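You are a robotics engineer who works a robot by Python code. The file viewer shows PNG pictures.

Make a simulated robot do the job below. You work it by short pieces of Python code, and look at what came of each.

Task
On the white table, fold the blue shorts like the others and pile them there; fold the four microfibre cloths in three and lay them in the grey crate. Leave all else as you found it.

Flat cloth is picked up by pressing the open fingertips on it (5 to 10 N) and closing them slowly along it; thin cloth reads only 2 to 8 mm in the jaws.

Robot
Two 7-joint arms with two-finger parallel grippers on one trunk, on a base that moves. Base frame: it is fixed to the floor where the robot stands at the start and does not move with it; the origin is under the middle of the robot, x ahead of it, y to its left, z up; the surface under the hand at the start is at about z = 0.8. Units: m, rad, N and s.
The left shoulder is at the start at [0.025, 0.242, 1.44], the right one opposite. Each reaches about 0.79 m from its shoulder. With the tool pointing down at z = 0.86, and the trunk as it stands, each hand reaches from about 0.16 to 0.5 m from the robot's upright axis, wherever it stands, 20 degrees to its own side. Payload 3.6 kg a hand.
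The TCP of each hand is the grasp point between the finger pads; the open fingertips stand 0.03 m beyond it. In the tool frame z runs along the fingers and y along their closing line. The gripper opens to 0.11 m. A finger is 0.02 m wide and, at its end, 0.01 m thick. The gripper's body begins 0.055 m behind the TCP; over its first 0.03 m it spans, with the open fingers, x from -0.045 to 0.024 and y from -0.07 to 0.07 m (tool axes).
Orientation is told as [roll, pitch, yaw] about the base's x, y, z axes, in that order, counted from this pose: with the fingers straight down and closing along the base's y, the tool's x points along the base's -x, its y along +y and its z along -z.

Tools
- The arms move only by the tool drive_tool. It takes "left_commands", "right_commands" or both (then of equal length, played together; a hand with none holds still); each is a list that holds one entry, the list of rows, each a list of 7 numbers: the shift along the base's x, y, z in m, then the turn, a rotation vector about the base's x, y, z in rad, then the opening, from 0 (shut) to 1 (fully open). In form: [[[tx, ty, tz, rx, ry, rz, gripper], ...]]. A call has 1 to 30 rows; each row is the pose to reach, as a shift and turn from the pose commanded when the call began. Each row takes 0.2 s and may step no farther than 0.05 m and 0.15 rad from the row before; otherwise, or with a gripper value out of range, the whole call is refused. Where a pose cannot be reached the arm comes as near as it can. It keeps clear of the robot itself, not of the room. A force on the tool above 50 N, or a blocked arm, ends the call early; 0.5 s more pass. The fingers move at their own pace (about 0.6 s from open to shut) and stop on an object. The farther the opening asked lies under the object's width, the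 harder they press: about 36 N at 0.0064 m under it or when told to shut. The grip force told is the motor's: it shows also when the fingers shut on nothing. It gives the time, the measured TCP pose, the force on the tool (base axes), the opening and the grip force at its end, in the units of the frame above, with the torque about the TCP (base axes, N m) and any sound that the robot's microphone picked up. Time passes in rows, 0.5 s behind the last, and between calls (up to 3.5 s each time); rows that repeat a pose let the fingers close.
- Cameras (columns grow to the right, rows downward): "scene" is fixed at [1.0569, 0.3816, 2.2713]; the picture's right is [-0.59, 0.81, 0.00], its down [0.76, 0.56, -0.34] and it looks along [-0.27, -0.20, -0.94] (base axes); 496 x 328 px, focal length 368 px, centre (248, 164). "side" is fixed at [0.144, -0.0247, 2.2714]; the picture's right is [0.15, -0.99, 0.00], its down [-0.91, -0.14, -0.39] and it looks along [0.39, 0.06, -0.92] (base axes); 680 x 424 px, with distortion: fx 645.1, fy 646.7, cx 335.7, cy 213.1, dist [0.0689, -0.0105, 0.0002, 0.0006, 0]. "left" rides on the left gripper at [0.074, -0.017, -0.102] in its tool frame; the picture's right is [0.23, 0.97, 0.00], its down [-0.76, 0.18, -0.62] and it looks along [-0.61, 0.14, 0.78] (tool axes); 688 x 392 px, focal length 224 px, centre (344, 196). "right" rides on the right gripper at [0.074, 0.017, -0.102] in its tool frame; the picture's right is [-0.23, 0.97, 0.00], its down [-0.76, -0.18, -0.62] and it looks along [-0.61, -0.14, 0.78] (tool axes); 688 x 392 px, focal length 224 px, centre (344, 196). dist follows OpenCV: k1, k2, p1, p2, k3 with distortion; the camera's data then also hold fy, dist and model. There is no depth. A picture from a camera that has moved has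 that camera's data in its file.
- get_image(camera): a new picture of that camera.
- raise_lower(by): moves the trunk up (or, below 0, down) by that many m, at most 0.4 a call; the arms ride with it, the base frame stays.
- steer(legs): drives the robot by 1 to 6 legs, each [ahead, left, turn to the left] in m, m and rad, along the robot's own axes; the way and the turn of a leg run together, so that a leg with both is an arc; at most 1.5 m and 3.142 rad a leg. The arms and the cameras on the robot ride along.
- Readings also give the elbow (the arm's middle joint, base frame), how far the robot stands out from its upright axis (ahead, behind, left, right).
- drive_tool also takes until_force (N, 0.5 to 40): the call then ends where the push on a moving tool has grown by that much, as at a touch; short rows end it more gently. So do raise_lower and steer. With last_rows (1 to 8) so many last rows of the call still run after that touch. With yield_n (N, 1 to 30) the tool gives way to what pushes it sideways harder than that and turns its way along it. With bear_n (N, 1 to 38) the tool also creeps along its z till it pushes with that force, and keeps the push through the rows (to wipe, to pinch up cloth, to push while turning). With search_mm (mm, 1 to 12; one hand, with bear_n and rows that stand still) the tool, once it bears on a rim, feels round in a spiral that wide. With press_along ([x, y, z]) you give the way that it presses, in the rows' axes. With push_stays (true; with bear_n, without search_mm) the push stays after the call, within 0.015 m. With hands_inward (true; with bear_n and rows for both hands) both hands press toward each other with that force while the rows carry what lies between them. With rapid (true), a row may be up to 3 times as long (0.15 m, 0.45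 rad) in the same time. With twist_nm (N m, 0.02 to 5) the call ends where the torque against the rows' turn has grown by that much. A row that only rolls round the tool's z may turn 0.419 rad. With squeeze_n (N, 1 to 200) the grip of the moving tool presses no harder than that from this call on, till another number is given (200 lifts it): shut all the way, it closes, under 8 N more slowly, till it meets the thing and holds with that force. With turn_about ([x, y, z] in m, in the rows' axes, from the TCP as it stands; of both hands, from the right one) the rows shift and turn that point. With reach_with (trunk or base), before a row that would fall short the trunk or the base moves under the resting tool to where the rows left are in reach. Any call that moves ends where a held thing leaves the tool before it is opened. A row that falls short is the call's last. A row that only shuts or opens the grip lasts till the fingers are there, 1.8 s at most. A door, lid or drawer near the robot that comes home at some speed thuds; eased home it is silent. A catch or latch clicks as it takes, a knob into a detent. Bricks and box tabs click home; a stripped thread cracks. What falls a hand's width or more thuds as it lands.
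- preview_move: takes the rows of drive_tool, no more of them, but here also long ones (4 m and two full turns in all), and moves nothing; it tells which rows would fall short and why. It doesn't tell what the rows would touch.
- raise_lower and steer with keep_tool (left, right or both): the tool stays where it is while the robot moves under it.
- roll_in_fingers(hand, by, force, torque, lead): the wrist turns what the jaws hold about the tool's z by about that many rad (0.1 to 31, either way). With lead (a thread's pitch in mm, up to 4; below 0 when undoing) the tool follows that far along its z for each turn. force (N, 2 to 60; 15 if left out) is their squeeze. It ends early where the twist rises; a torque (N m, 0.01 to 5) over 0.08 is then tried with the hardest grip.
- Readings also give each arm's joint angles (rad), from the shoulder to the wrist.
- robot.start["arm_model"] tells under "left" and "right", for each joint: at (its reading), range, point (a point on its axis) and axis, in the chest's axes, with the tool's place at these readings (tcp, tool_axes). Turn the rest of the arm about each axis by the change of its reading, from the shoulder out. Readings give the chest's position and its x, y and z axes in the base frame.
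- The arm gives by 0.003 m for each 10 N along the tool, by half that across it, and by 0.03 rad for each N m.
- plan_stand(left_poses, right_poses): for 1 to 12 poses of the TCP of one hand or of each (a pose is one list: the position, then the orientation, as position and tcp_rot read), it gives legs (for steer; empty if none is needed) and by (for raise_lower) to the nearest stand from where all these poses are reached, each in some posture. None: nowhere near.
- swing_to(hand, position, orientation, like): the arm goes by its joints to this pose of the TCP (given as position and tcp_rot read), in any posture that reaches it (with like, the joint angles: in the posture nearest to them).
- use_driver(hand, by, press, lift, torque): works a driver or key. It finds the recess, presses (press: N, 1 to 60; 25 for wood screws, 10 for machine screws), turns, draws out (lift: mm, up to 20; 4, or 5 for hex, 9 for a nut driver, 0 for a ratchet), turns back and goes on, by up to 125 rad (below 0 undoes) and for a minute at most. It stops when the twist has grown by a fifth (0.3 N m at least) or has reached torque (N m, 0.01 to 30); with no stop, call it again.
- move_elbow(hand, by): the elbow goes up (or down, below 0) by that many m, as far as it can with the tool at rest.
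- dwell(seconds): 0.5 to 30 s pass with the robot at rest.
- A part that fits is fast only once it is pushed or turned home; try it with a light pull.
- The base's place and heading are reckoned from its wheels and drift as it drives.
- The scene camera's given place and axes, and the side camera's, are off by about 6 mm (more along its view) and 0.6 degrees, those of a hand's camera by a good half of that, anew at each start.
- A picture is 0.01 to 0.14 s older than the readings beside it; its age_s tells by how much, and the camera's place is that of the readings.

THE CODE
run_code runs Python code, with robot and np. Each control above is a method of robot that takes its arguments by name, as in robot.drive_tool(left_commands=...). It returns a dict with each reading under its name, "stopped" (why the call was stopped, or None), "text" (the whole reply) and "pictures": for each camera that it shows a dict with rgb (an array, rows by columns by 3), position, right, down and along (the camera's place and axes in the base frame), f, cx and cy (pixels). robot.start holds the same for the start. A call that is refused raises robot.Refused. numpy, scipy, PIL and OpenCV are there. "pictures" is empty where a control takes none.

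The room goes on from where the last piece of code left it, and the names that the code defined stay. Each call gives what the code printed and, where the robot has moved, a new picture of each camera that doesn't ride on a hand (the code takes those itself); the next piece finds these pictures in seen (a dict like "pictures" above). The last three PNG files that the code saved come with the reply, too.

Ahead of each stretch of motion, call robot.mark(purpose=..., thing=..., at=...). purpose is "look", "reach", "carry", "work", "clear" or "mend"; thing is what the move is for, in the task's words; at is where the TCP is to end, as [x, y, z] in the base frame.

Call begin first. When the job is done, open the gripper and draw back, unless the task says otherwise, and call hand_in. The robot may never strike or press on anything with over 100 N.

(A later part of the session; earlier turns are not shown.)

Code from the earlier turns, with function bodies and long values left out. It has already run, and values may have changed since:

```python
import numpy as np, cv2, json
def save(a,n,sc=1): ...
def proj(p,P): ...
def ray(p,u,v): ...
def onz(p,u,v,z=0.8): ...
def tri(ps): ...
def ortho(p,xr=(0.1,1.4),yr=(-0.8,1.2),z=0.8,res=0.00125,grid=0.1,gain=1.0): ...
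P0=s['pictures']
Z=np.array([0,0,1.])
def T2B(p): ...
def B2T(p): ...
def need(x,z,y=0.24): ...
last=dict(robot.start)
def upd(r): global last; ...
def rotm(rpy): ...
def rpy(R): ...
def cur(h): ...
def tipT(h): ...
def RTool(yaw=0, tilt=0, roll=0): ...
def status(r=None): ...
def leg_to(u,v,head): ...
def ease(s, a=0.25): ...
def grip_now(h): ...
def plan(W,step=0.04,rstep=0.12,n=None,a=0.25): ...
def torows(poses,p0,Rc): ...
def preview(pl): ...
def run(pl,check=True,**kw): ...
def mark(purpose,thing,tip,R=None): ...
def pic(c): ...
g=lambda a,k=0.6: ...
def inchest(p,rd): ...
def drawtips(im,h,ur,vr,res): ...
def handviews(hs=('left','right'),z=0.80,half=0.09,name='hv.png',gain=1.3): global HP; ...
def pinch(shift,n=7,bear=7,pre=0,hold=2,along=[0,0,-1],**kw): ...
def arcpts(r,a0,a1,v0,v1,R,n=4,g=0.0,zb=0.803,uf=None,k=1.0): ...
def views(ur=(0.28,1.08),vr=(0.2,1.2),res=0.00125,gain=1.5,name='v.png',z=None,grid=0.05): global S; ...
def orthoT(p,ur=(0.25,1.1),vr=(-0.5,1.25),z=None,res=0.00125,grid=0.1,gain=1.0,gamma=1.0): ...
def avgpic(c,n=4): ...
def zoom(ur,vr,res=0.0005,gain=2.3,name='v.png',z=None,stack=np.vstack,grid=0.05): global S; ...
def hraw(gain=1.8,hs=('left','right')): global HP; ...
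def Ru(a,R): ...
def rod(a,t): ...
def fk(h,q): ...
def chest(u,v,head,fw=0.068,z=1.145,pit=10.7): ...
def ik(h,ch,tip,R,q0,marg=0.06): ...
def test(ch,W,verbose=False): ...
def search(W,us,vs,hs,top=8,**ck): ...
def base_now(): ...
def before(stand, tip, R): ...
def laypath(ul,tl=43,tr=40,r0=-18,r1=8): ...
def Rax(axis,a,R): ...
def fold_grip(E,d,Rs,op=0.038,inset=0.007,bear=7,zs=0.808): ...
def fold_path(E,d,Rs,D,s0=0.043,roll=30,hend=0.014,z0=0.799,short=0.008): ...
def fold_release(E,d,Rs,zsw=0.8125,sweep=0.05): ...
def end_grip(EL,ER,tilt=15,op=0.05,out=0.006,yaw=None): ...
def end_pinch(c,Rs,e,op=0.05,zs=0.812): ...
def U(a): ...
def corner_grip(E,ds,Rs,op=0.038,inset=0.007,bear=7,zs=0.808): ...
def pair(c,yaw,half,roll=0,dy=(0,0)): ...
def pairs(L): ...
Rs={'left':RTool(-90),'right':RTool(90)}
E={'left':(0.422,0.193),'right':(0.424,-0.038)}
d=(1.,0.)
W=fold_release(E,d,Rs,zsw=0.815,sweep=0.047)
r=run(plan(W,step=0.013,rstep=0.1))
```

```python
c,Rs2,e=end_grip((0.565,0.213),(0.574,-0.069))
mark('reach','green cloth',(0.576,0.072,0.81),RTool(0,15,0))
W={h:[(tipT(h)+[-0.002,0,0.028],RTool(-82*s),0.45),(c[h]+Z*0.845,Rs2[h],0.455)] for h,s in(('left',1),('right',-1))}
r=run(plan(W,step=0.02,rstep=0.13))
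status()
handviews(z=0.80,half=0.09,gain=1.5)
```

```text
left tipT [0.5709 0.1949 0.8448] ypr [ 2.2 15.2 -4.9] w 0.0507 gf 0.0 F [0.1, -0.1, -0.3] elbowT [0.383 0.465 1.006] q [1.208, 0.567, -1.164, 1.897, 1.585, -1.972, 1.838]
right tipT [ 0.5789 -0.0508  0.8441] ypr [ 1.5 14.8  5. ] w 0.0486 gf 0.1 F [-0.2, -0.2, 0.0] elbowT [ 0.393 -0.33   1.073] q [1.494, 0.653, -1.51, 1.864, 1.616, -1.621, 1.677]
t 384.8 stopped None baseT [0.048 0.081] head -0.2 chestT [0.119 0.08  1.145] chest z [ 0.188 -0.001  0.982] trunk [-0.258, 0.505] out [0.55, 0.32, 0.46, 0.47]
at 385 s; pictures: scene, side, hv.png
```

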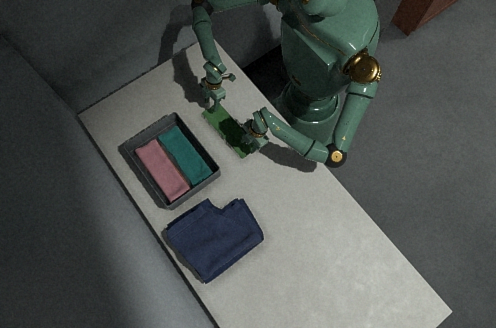

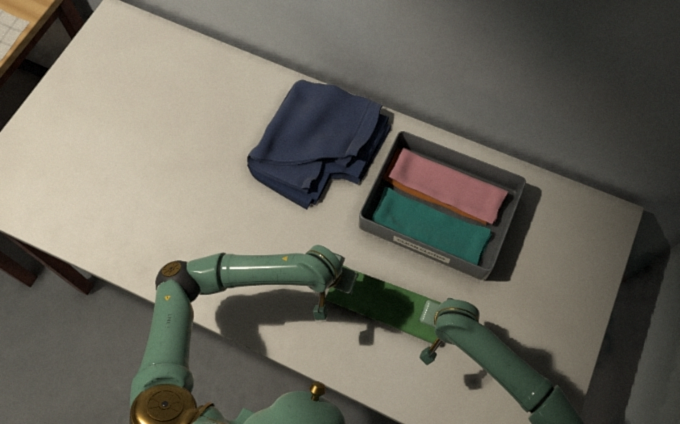

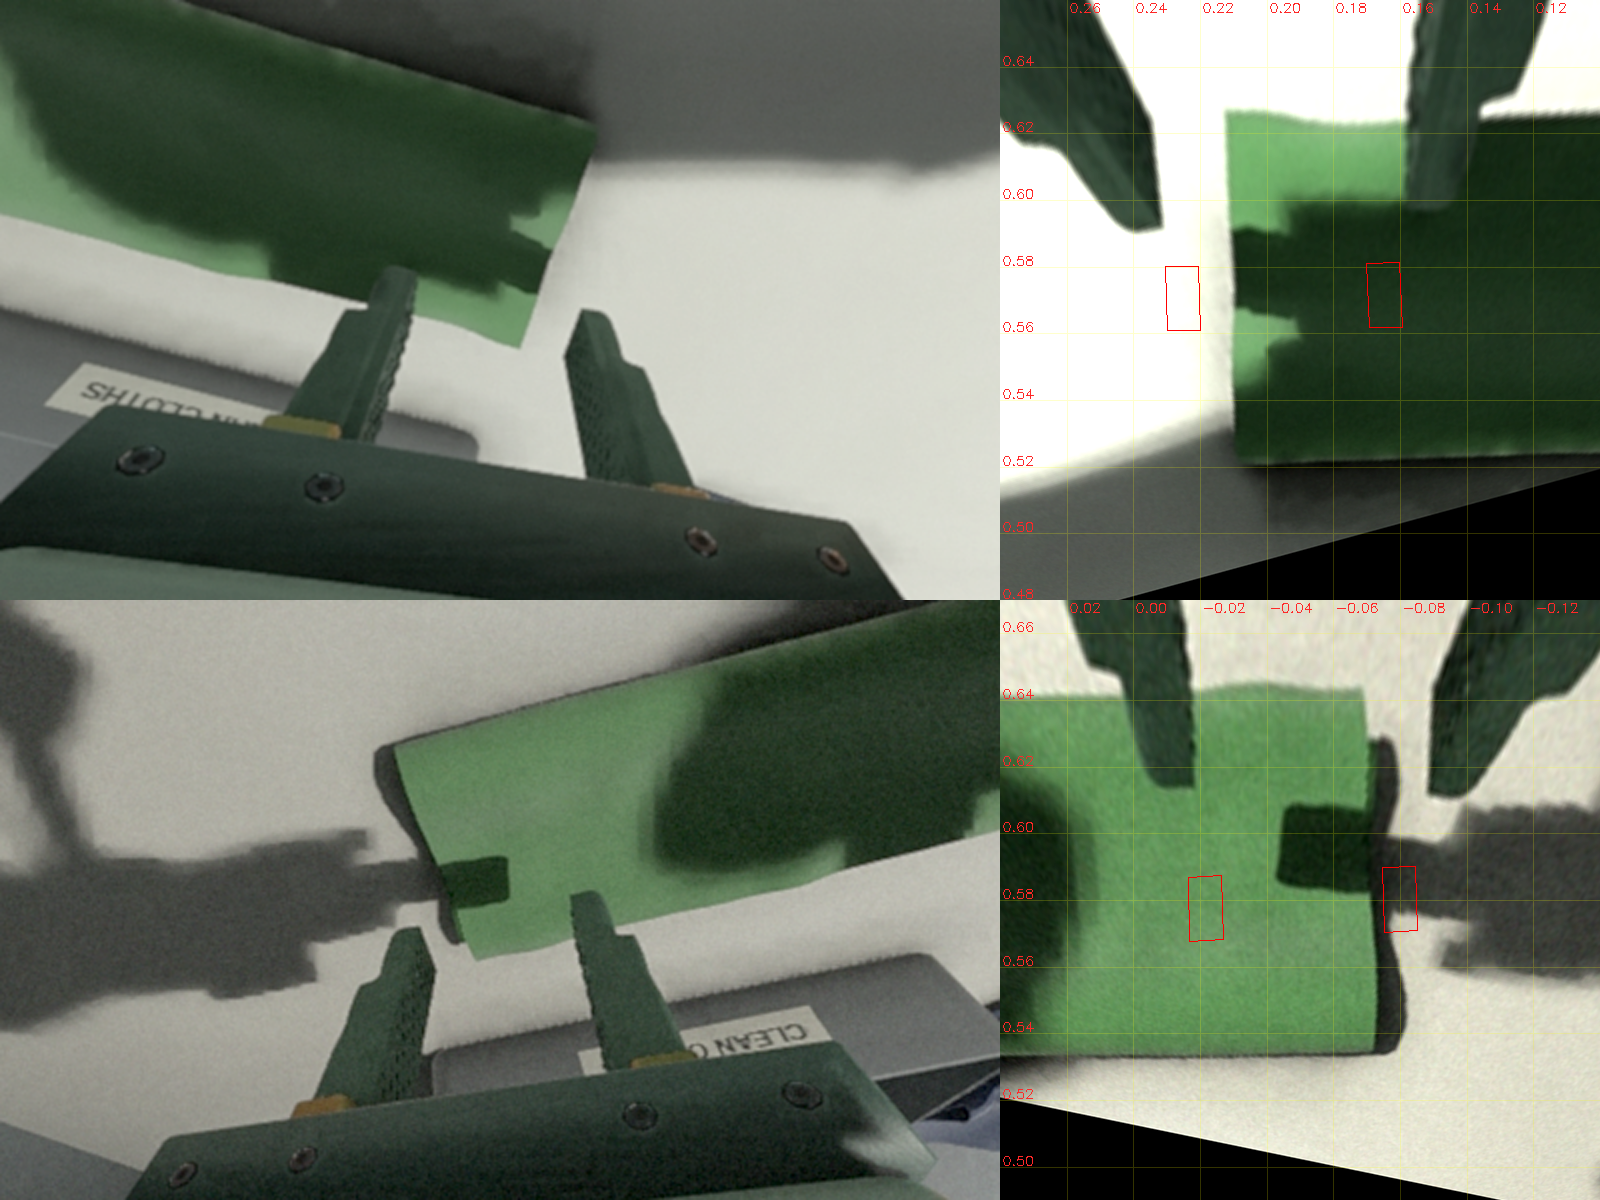

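```python
c,Rs2,e=end_grip((0.566,0.211),(0.577,-0.072))
r=end_pinch(c,Rs2,e)
status()
hraw(1.6)
CV=0.052
for tilt in (26,28,30,33):
    W={h:[((0.70,CV+s*0.104,0.955),RTool(0,22,0)),((0.78,CV+s*0.104,0.93),RTool(0,tilt,s*1)),((0.796,CV+s*0.104,0.828),RTool(0,tilt,s*3))] for h,s in(('left',1),('right',-1))}
    print(tilt,round(test(chest(0.049,0.08,0),W),4))
```

```text
{'left': (0.0093, 35.8, np.float64(0.804), [0.3, 0.3, 7.1]), 'right': (0.0087, 36.1, np.float64(0.8044), [0.2, -2.1, 7.3])} []
left tipT [0.574  0.1731 0.804 ] ypr [ 2.  15.2 -5.1] w 0.0093 gf 35.8 F [0.3, 0.3, 7.1] elbowT [0.38  0.445 0.982] q [1.136, 0.494, -1.19, 1.806, 1.442, -1.887, 1.778]
right tipT [ 0.5816 -0.0335  0.8044] ypr [ 2.4 15.2  4.9] w 0.0087 gf 36.1 F [0.2, -2.1, 7.3] elbowT [ 0.397 -0.312  1.049] q [1.412, 0.586, -1.525, 1.787, 1.501, -1.557, 1.644]
t 389.3 stopped None baseT [0.048 0.081] head -0.2 chestT [0.118 0.08  1.145] chest z [ 0.187 -0.001  0.982] trunk [-0.258, 0.505] out [0.55, 0.32, 0.44, 0.45]
26 0.0033
28 0.0002
30 0.0002
33 0.0002
at 389 s; pictures: scene, side, hands.png
```

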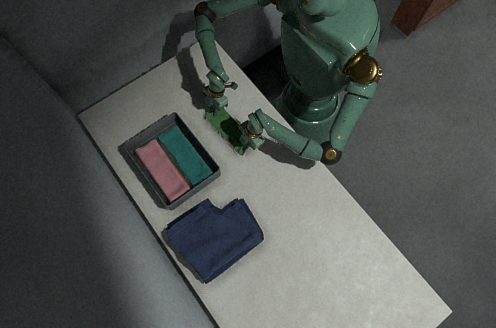

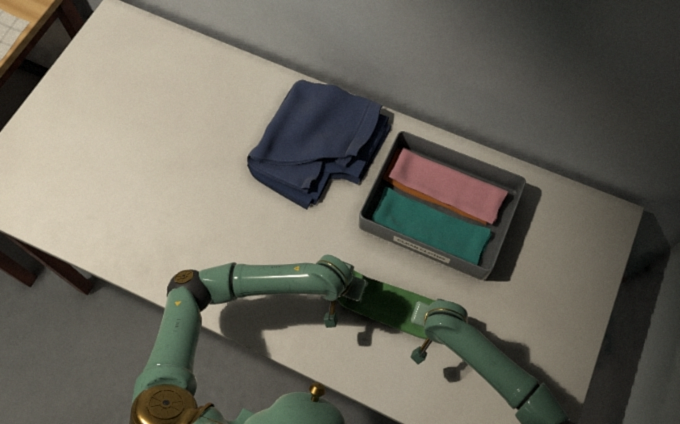

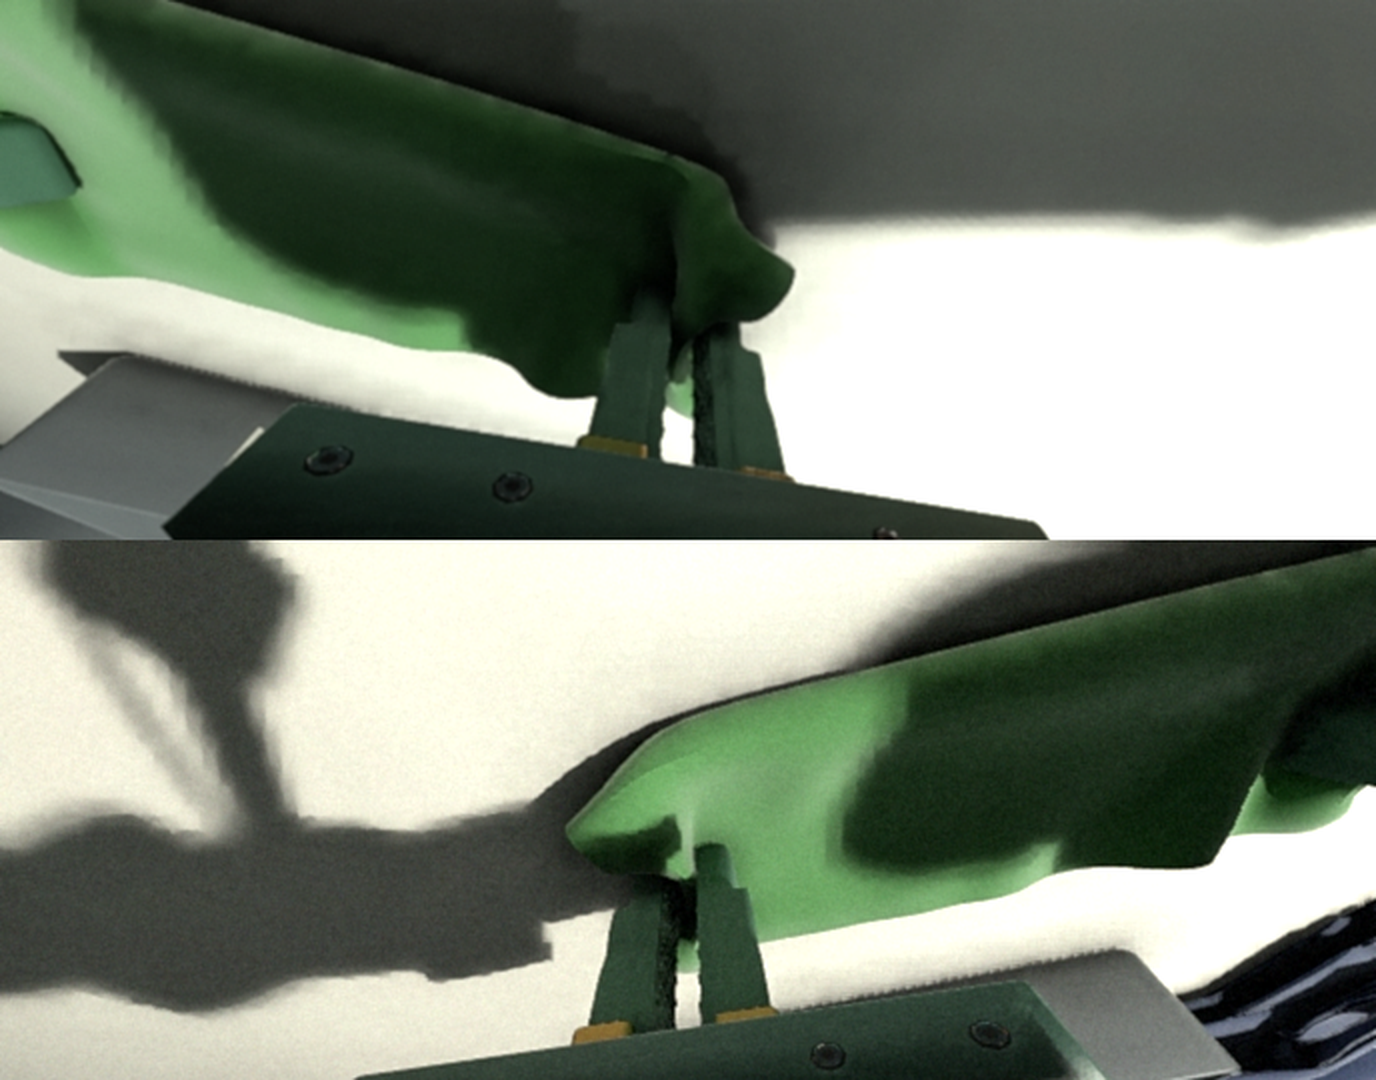

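```python
mark('carry','green cloth',(0.796,CV,0.829),RTool(0,29,0))
W={h:[(tipT(h)+[0.002,0,0.04],None,0),((0.62-s*0.002,0.063+s*0.104,0.935),RTool(1,18,-s*3),0),((0.70,0.056+s*0.104,0.957),RTool(0,23,-s*1),0),((0.778,CV+s*0.104,0.935),RTool(0,27,0),0)] for h,s in(('left',1),('right',-1))}
r=run(plan(W,step=0.022))
status()
hraw(1.6)
zoom((0.6,1.08),(-0.25,0.35),res=0.0008,gain=1.6,z=0.868,stack=np.hstack)
```

```text
left tipT [0.778  0.1562 0.932 ] ypr [ 0.3 26.7  0.1] w 0.0087 gf 35.2 F [-0.3, -0.5, -0.3] elbowT [0.448 0.323 1.083] q [1.531, 0.094, -1.089, 0.918, 1.316, -1.714, 1.241]
right tipT [ 0.7779 -0.0513  0.9314] ypr [ 0.2 26.8  0.2] w 0.0078 gf 33.3 F [0.1, 0.5, 0.0] elbowT [ 0.444 -0.221  1.112] q [1.646, 0.278, -1.382, 1.023, 1.536, -1.543, 1.204]
t 393.1 stopped None baseT [0.048 0.081] head -0.2 chestT [0.12  0.08  1.144] chest z [ 0.189 -0.001  0.982] trunk [-0.258, 0.505] out [0.74, 0.32, 0.33, 0.37]
at 393 s; pictures: scene, side, hands.png, v.png
```

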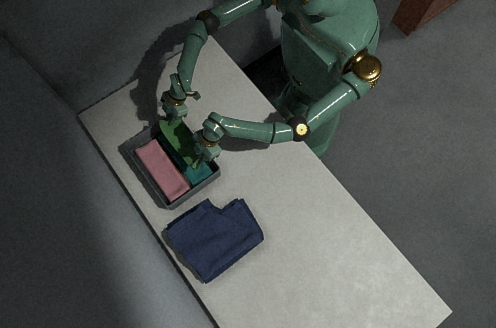

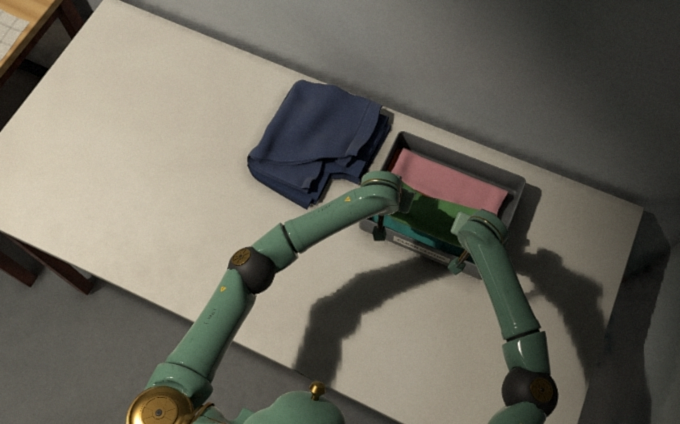

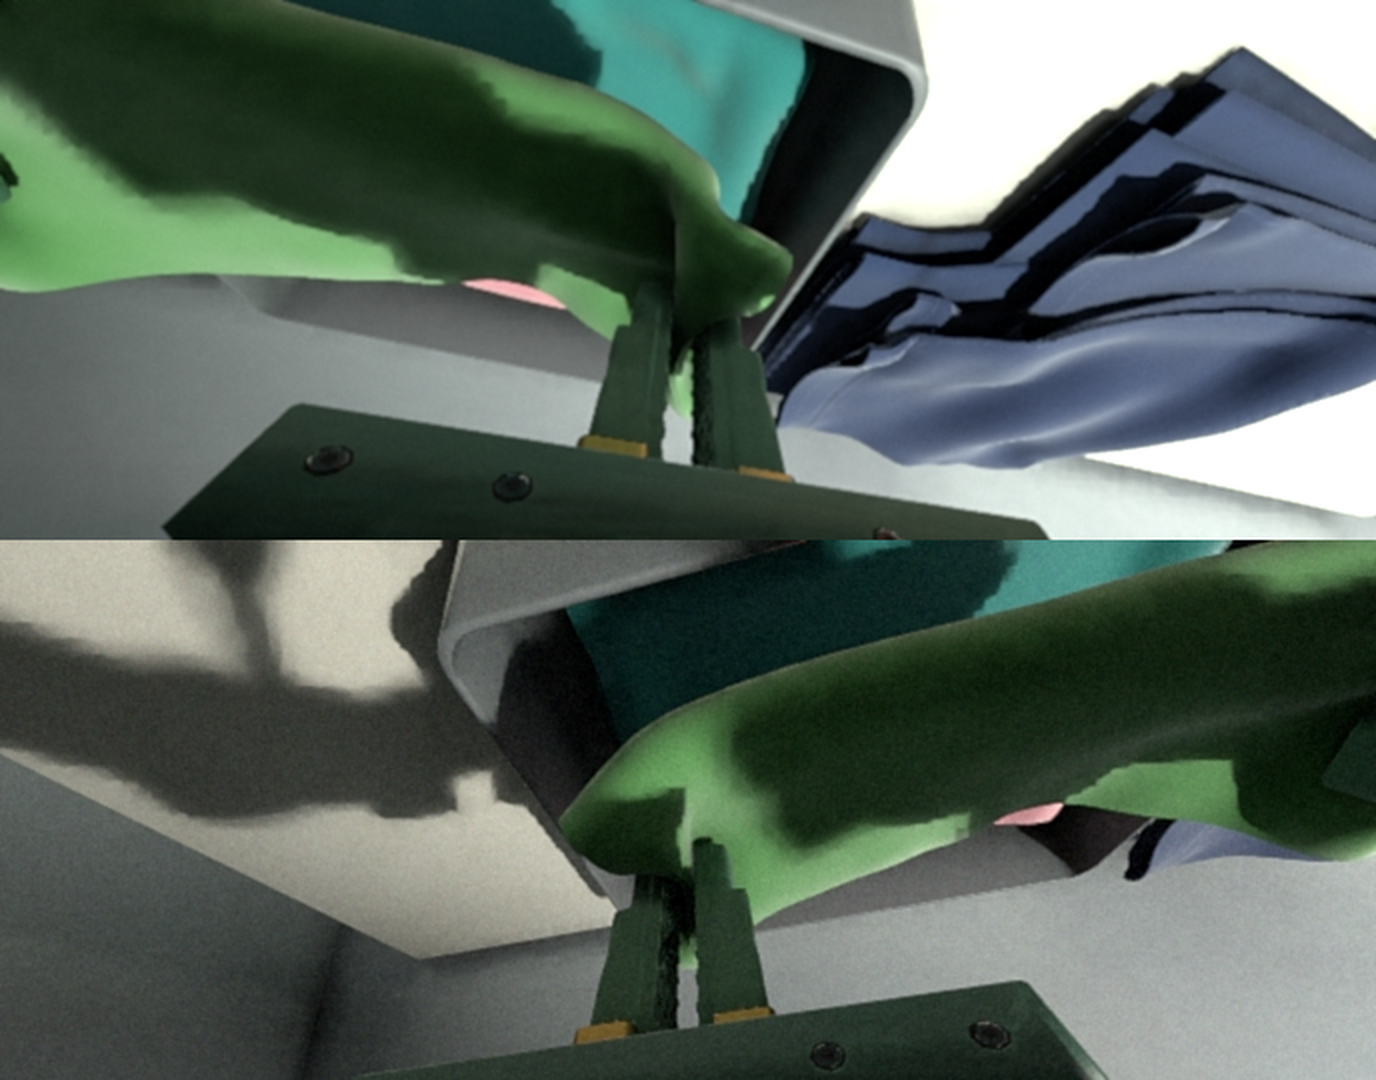

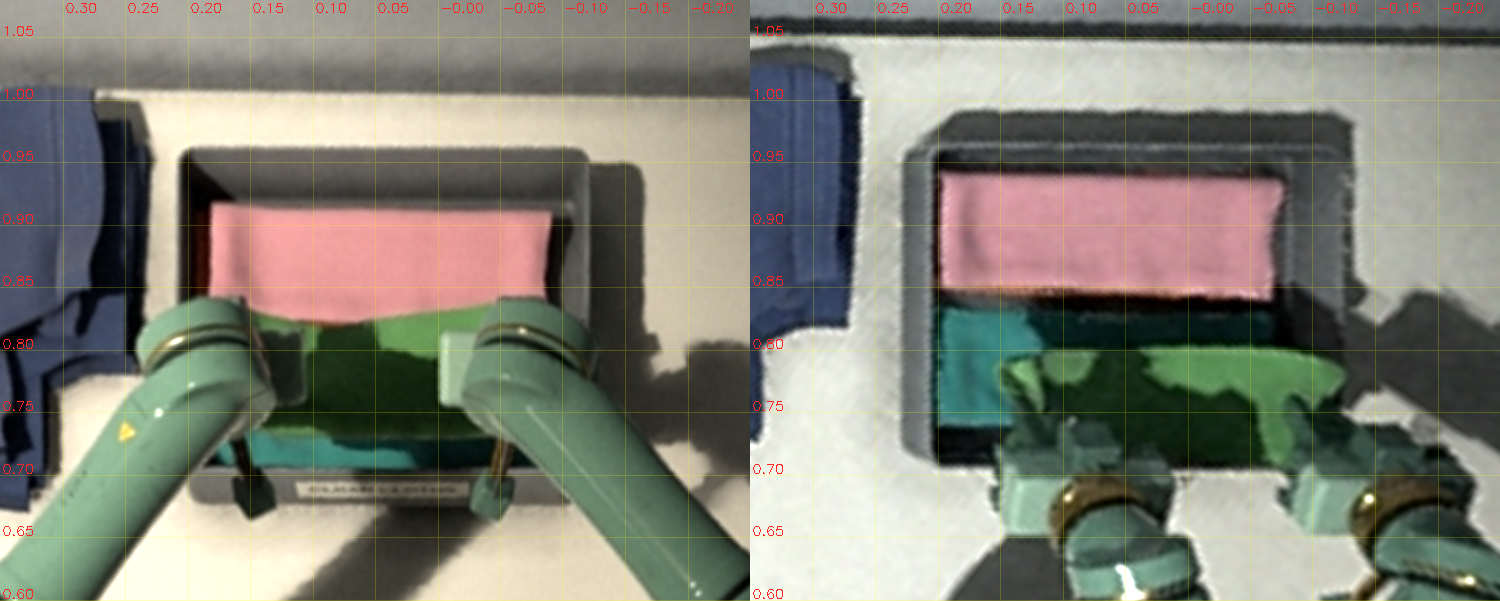

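```python
W={h:[((0.789,CV+s*0.104,0.88),RTool(0,28,s*1),0),((0.797,CV+s*0.1045,0.829),RTool(0,29,s*3),0)] for h,s in(('left',1),('right',-1))}
r=run(plan(W,step=0.015))
status()
if r and not r['stopped'] and max(abs(last[h+'_contact_force'][2]) for h in W)<8:
    mark('clear','green cloth',(0.79,CV,0.85),RTool(0,29,0))
    W={h:[((0.797,CV+s*0.111,0.832),RTool(0,29,s*3),0.2),((0.796,CV+s*0.121,0.837),RTool(0,29,s*3),0.34)] for h,s in(('left',1),('right',-1))}
    r=run(plan(W,n=5))
    status()
hraw(1.8)
```

```text
left tipT [0.7965 0.1558 0.8289] ypr [-0.5 29.   3. ] w 0.0087 gf 35.5 F [-0.2, -0.6, 0.1] elbowT [0.437 0.285 1.05 ] q [1.426, -0.026, -1.168, 0.62, 1.077, -1.347, 1.065]
right tipT [ 0.7971 -0.0525  0.83  ] ypr [-0.1 29.  -2.7] w 0.0078 gf 33.1 F [0.6, 0.3, 0.0] elbowT [ 0.441 -0.183  1.063] q [1.496, 0.155, -1.429, 0.777, 1.304, -1.274, 1.093]
t 395.3 stopped None baseT [0.048 0.081] head -0.2 chestT [0.12  0.08  1.144] chest z [ 0.189 -0.001  0.982] trunk [-0.258, 0.505] out [0.76, 0.32, 0.3, 0.33]
left tipT [0.7963 0.1731 0.837 ] ypr [ 0.4 28.9  2.9] w 0.0375 gf 0.0 F [0.0, 0.0, -0.6] elbowT [0.438 0.304 1.048] q [1.419, 0.033, -1.148, 0.703, 1.093, -1.401, 1.096]
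right tipT [ 0.796  -0.0697  0.8363] ypr [-0.1 28.9 -3.2] w 0.0375 gf 0.0 F [0.3, 0.1, 0.0] elbowT [ 0.439 -0.198  1.065] q [1.501, 0.204, -1.419, 0.829, 1.311, -1.304, 1.1]
t 396.8 stopped None baseT [0.048 0.081] head -0.2 chestT [0.12  0.08  1.144] chest z [ 0.189 -0.001  0.982] trunk [-0.258, 0.505] out [0.76, 0.32, 0.31, 0.35]
at 397 s; pictures: scene, side, hands.png
```

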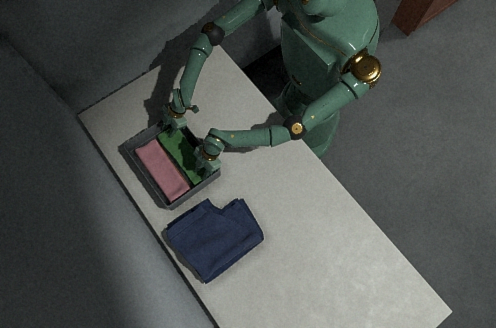

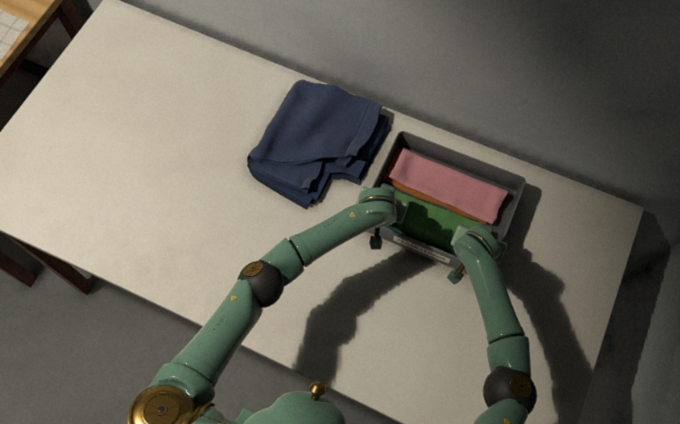

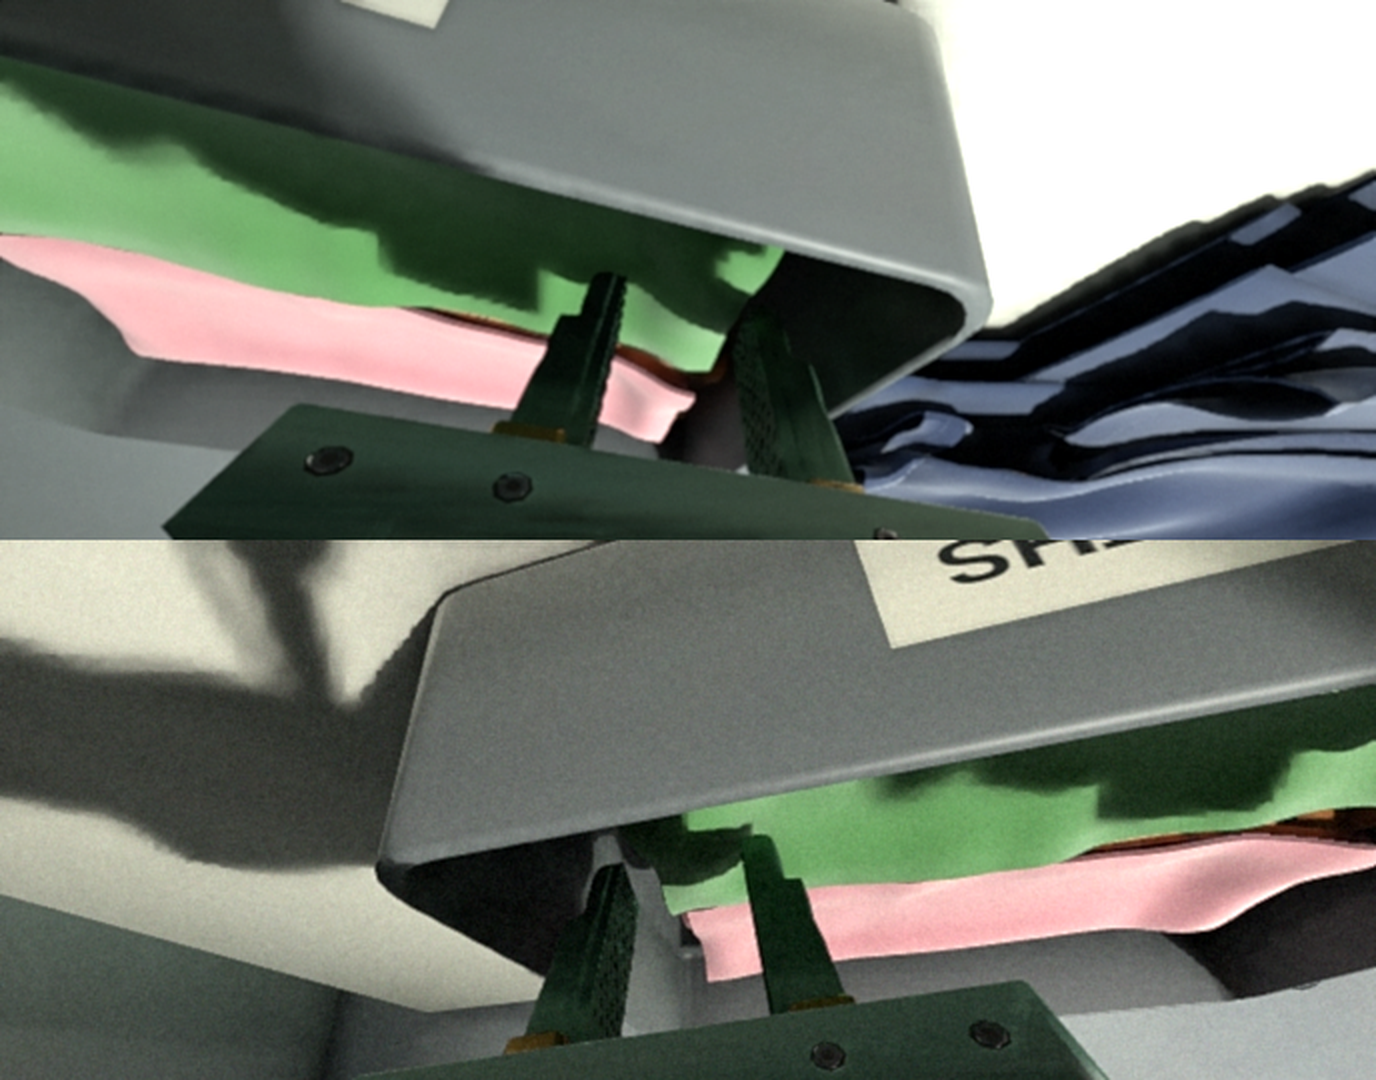

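```python
mark('clear','green cloth',(0.52,0.08,1.0),RTool(0,20,0))
W={h:[((0.794,CV+s*0.121,0.86),RTool(0,29,s*3),0.34),((0.775,CV+s*0.122,0.92),RTool(0,28,s*1),0.34),((0.66,0.07+s*0.135,0.98),RTool(0,24,0),0.75),((0.53,0.08+s*0.15,1.0),RTool(0,20,0),1.0)] for h,s in(('left',1),('right',-1))}
r=run(plan(W,step=0.028))
status()
zoom((0.62,1.08),(-0.2,0.68),res=0.0006,gain=1.7,z=0.825,stack=np.vstack,name='crate.png')
HP={h:avgpic(h,3) for h in('left','right')}
save(np.vstack([np.clip(HP[h]['rgb'][:300]*1.5,0,255)[::-1,::-1] for h in HP]),'hands.png',2)
```

```text
left tipT [0.5298 0.2306 1.    ] ypr [-0.1 20.2  0.1] w 0.1101 gf 0.1 F [0.0, -0.2, -0.3] elbowT [0.395 0.503 1.127] q [1.665, 0.709, -1.229, 2.168, 2.114, -2.244, 2.18]
right tipT [ 0.5301 -0.0697  1.0004] ypr [-0.1 20.4  0.1] w 0.1098 gf 0.1 F [0.4, -0.2, -0.1] elbowT [ 0.384 -0.35   1.182] q [1.913, 0.733, -1.511, 2.161, 2.03, -1.934, 2.046]
t 400.4 stopped None baseT [0.048 0.081] head -0.2 chestT [0.119 0.08  1.145] chest z [ 0.188 -0.001  0.982] trunk [-0.258, 0.505] out [0.49, 0.32, 0.5, 0.49]
at 400 s; pictures: scene, side, crate.png, hands.png
```

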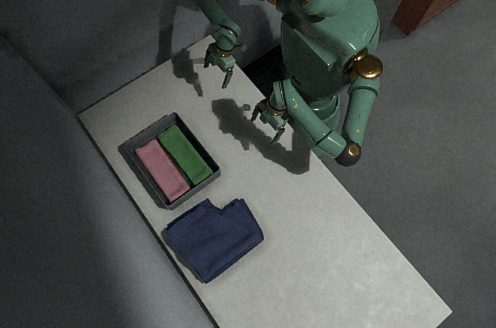

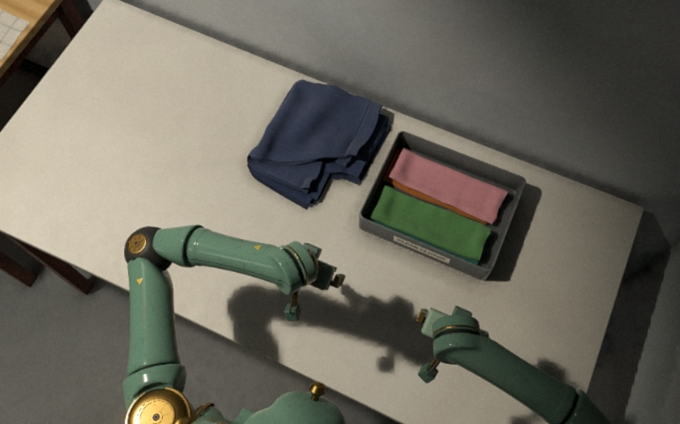

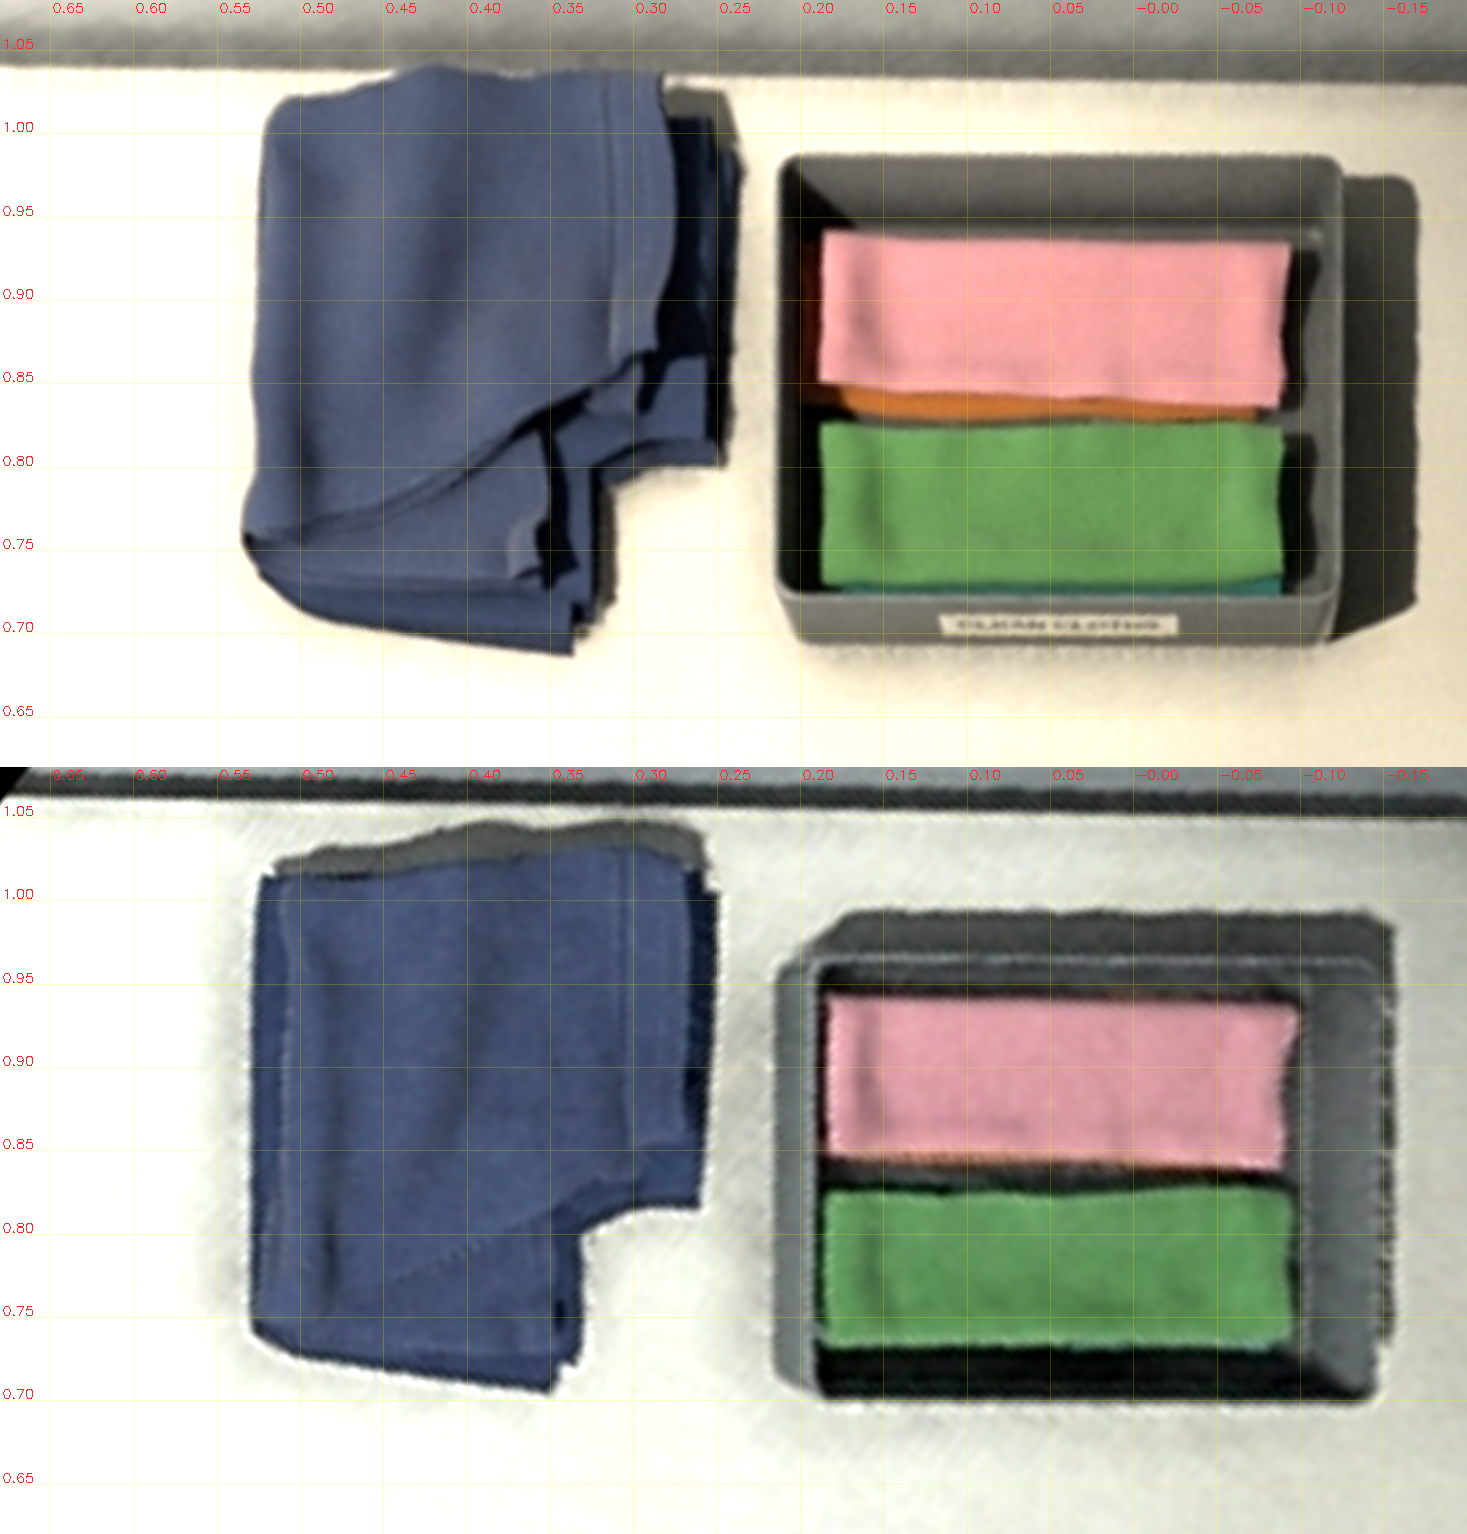

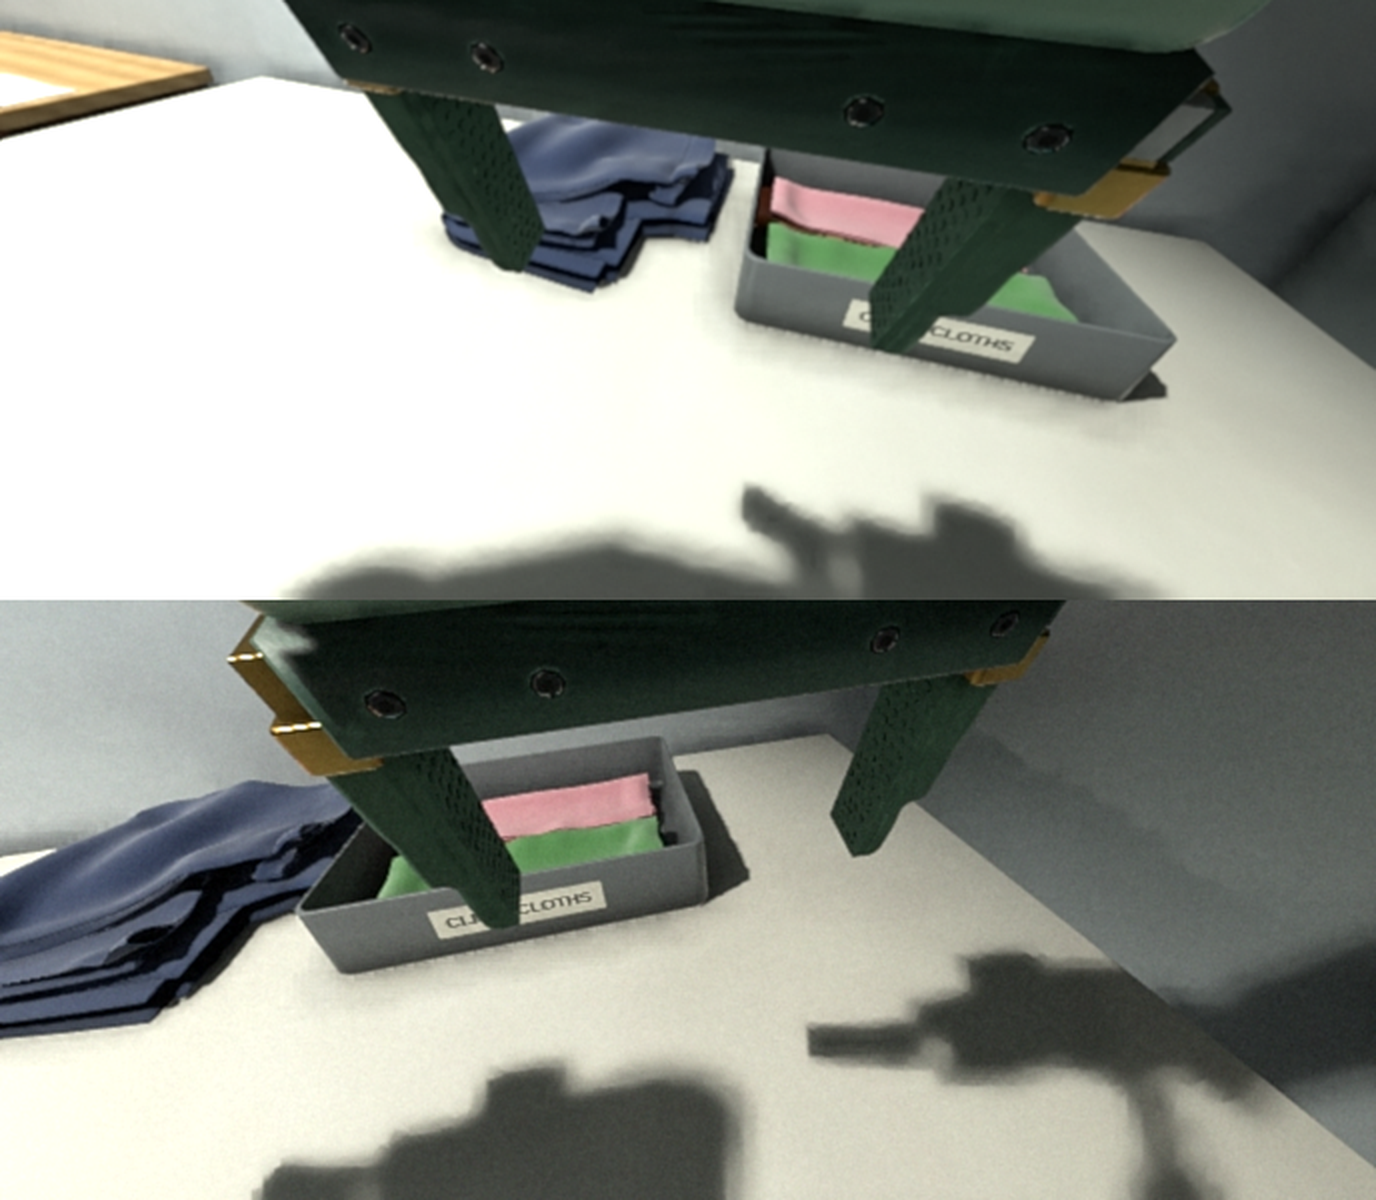

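```python
S={c:avgpic(c,4) for c in('side','scene')}
save(np.vstack([np.clip(P0['scene']['rgb']*1.5,0,255),np.clip(S['scene']['rgb']*1.5,0,255)]),'scene.png',2.2)
save(np.vstack([orthoT(p,(0.64,1.08),(-0.2,0.62),z=0.868,res=0.0006,grid=0.05,gain=1.8) for p in(P0['side'],S['side'])]),'v.png')
```

```text
at 400 s; pictures: scene.png, v.png
```

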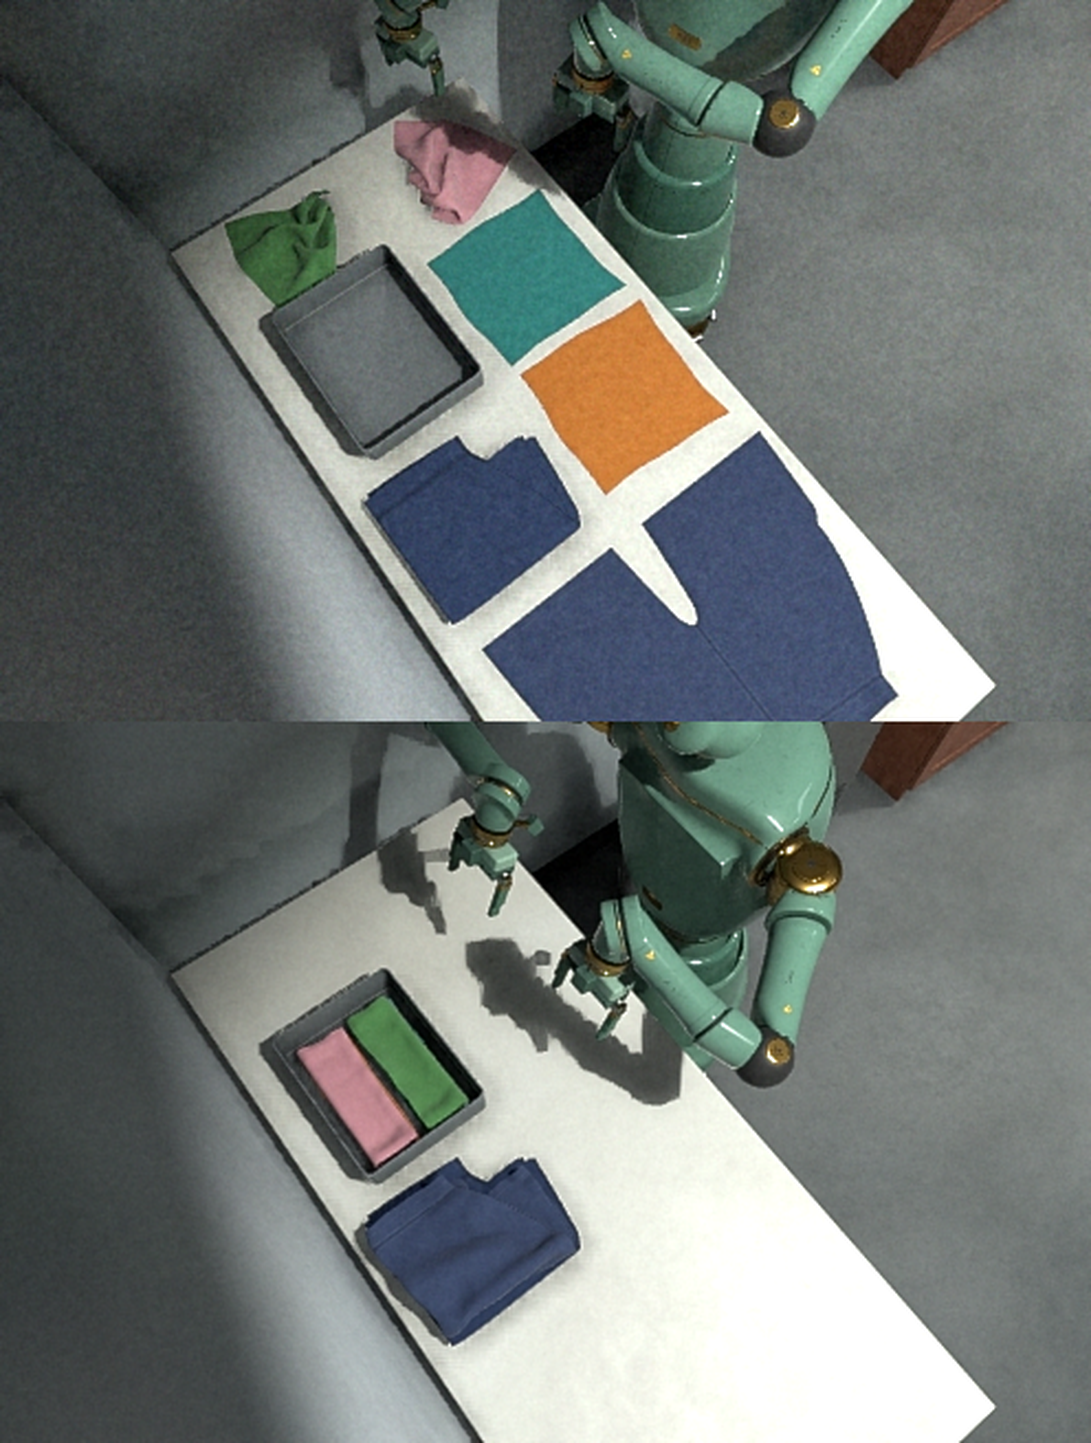

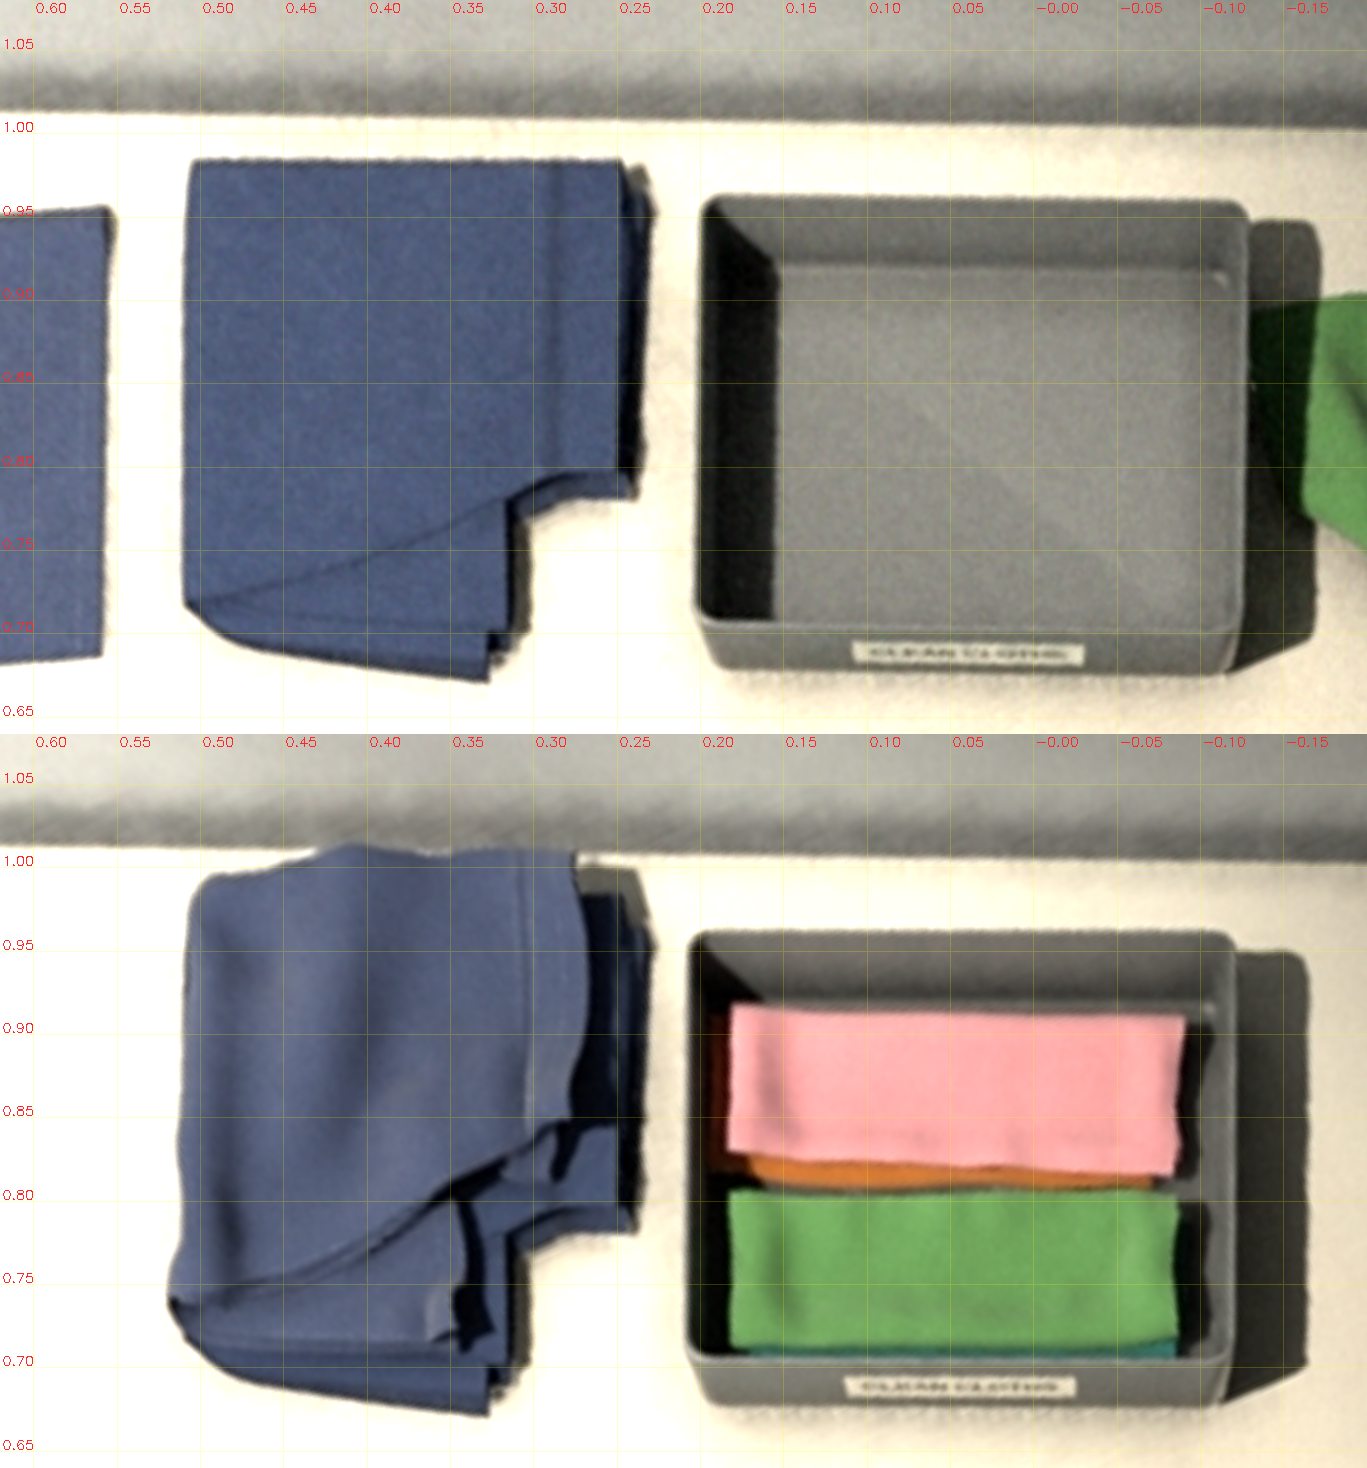

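Request:
hand_in()

```text
Handed in.
```

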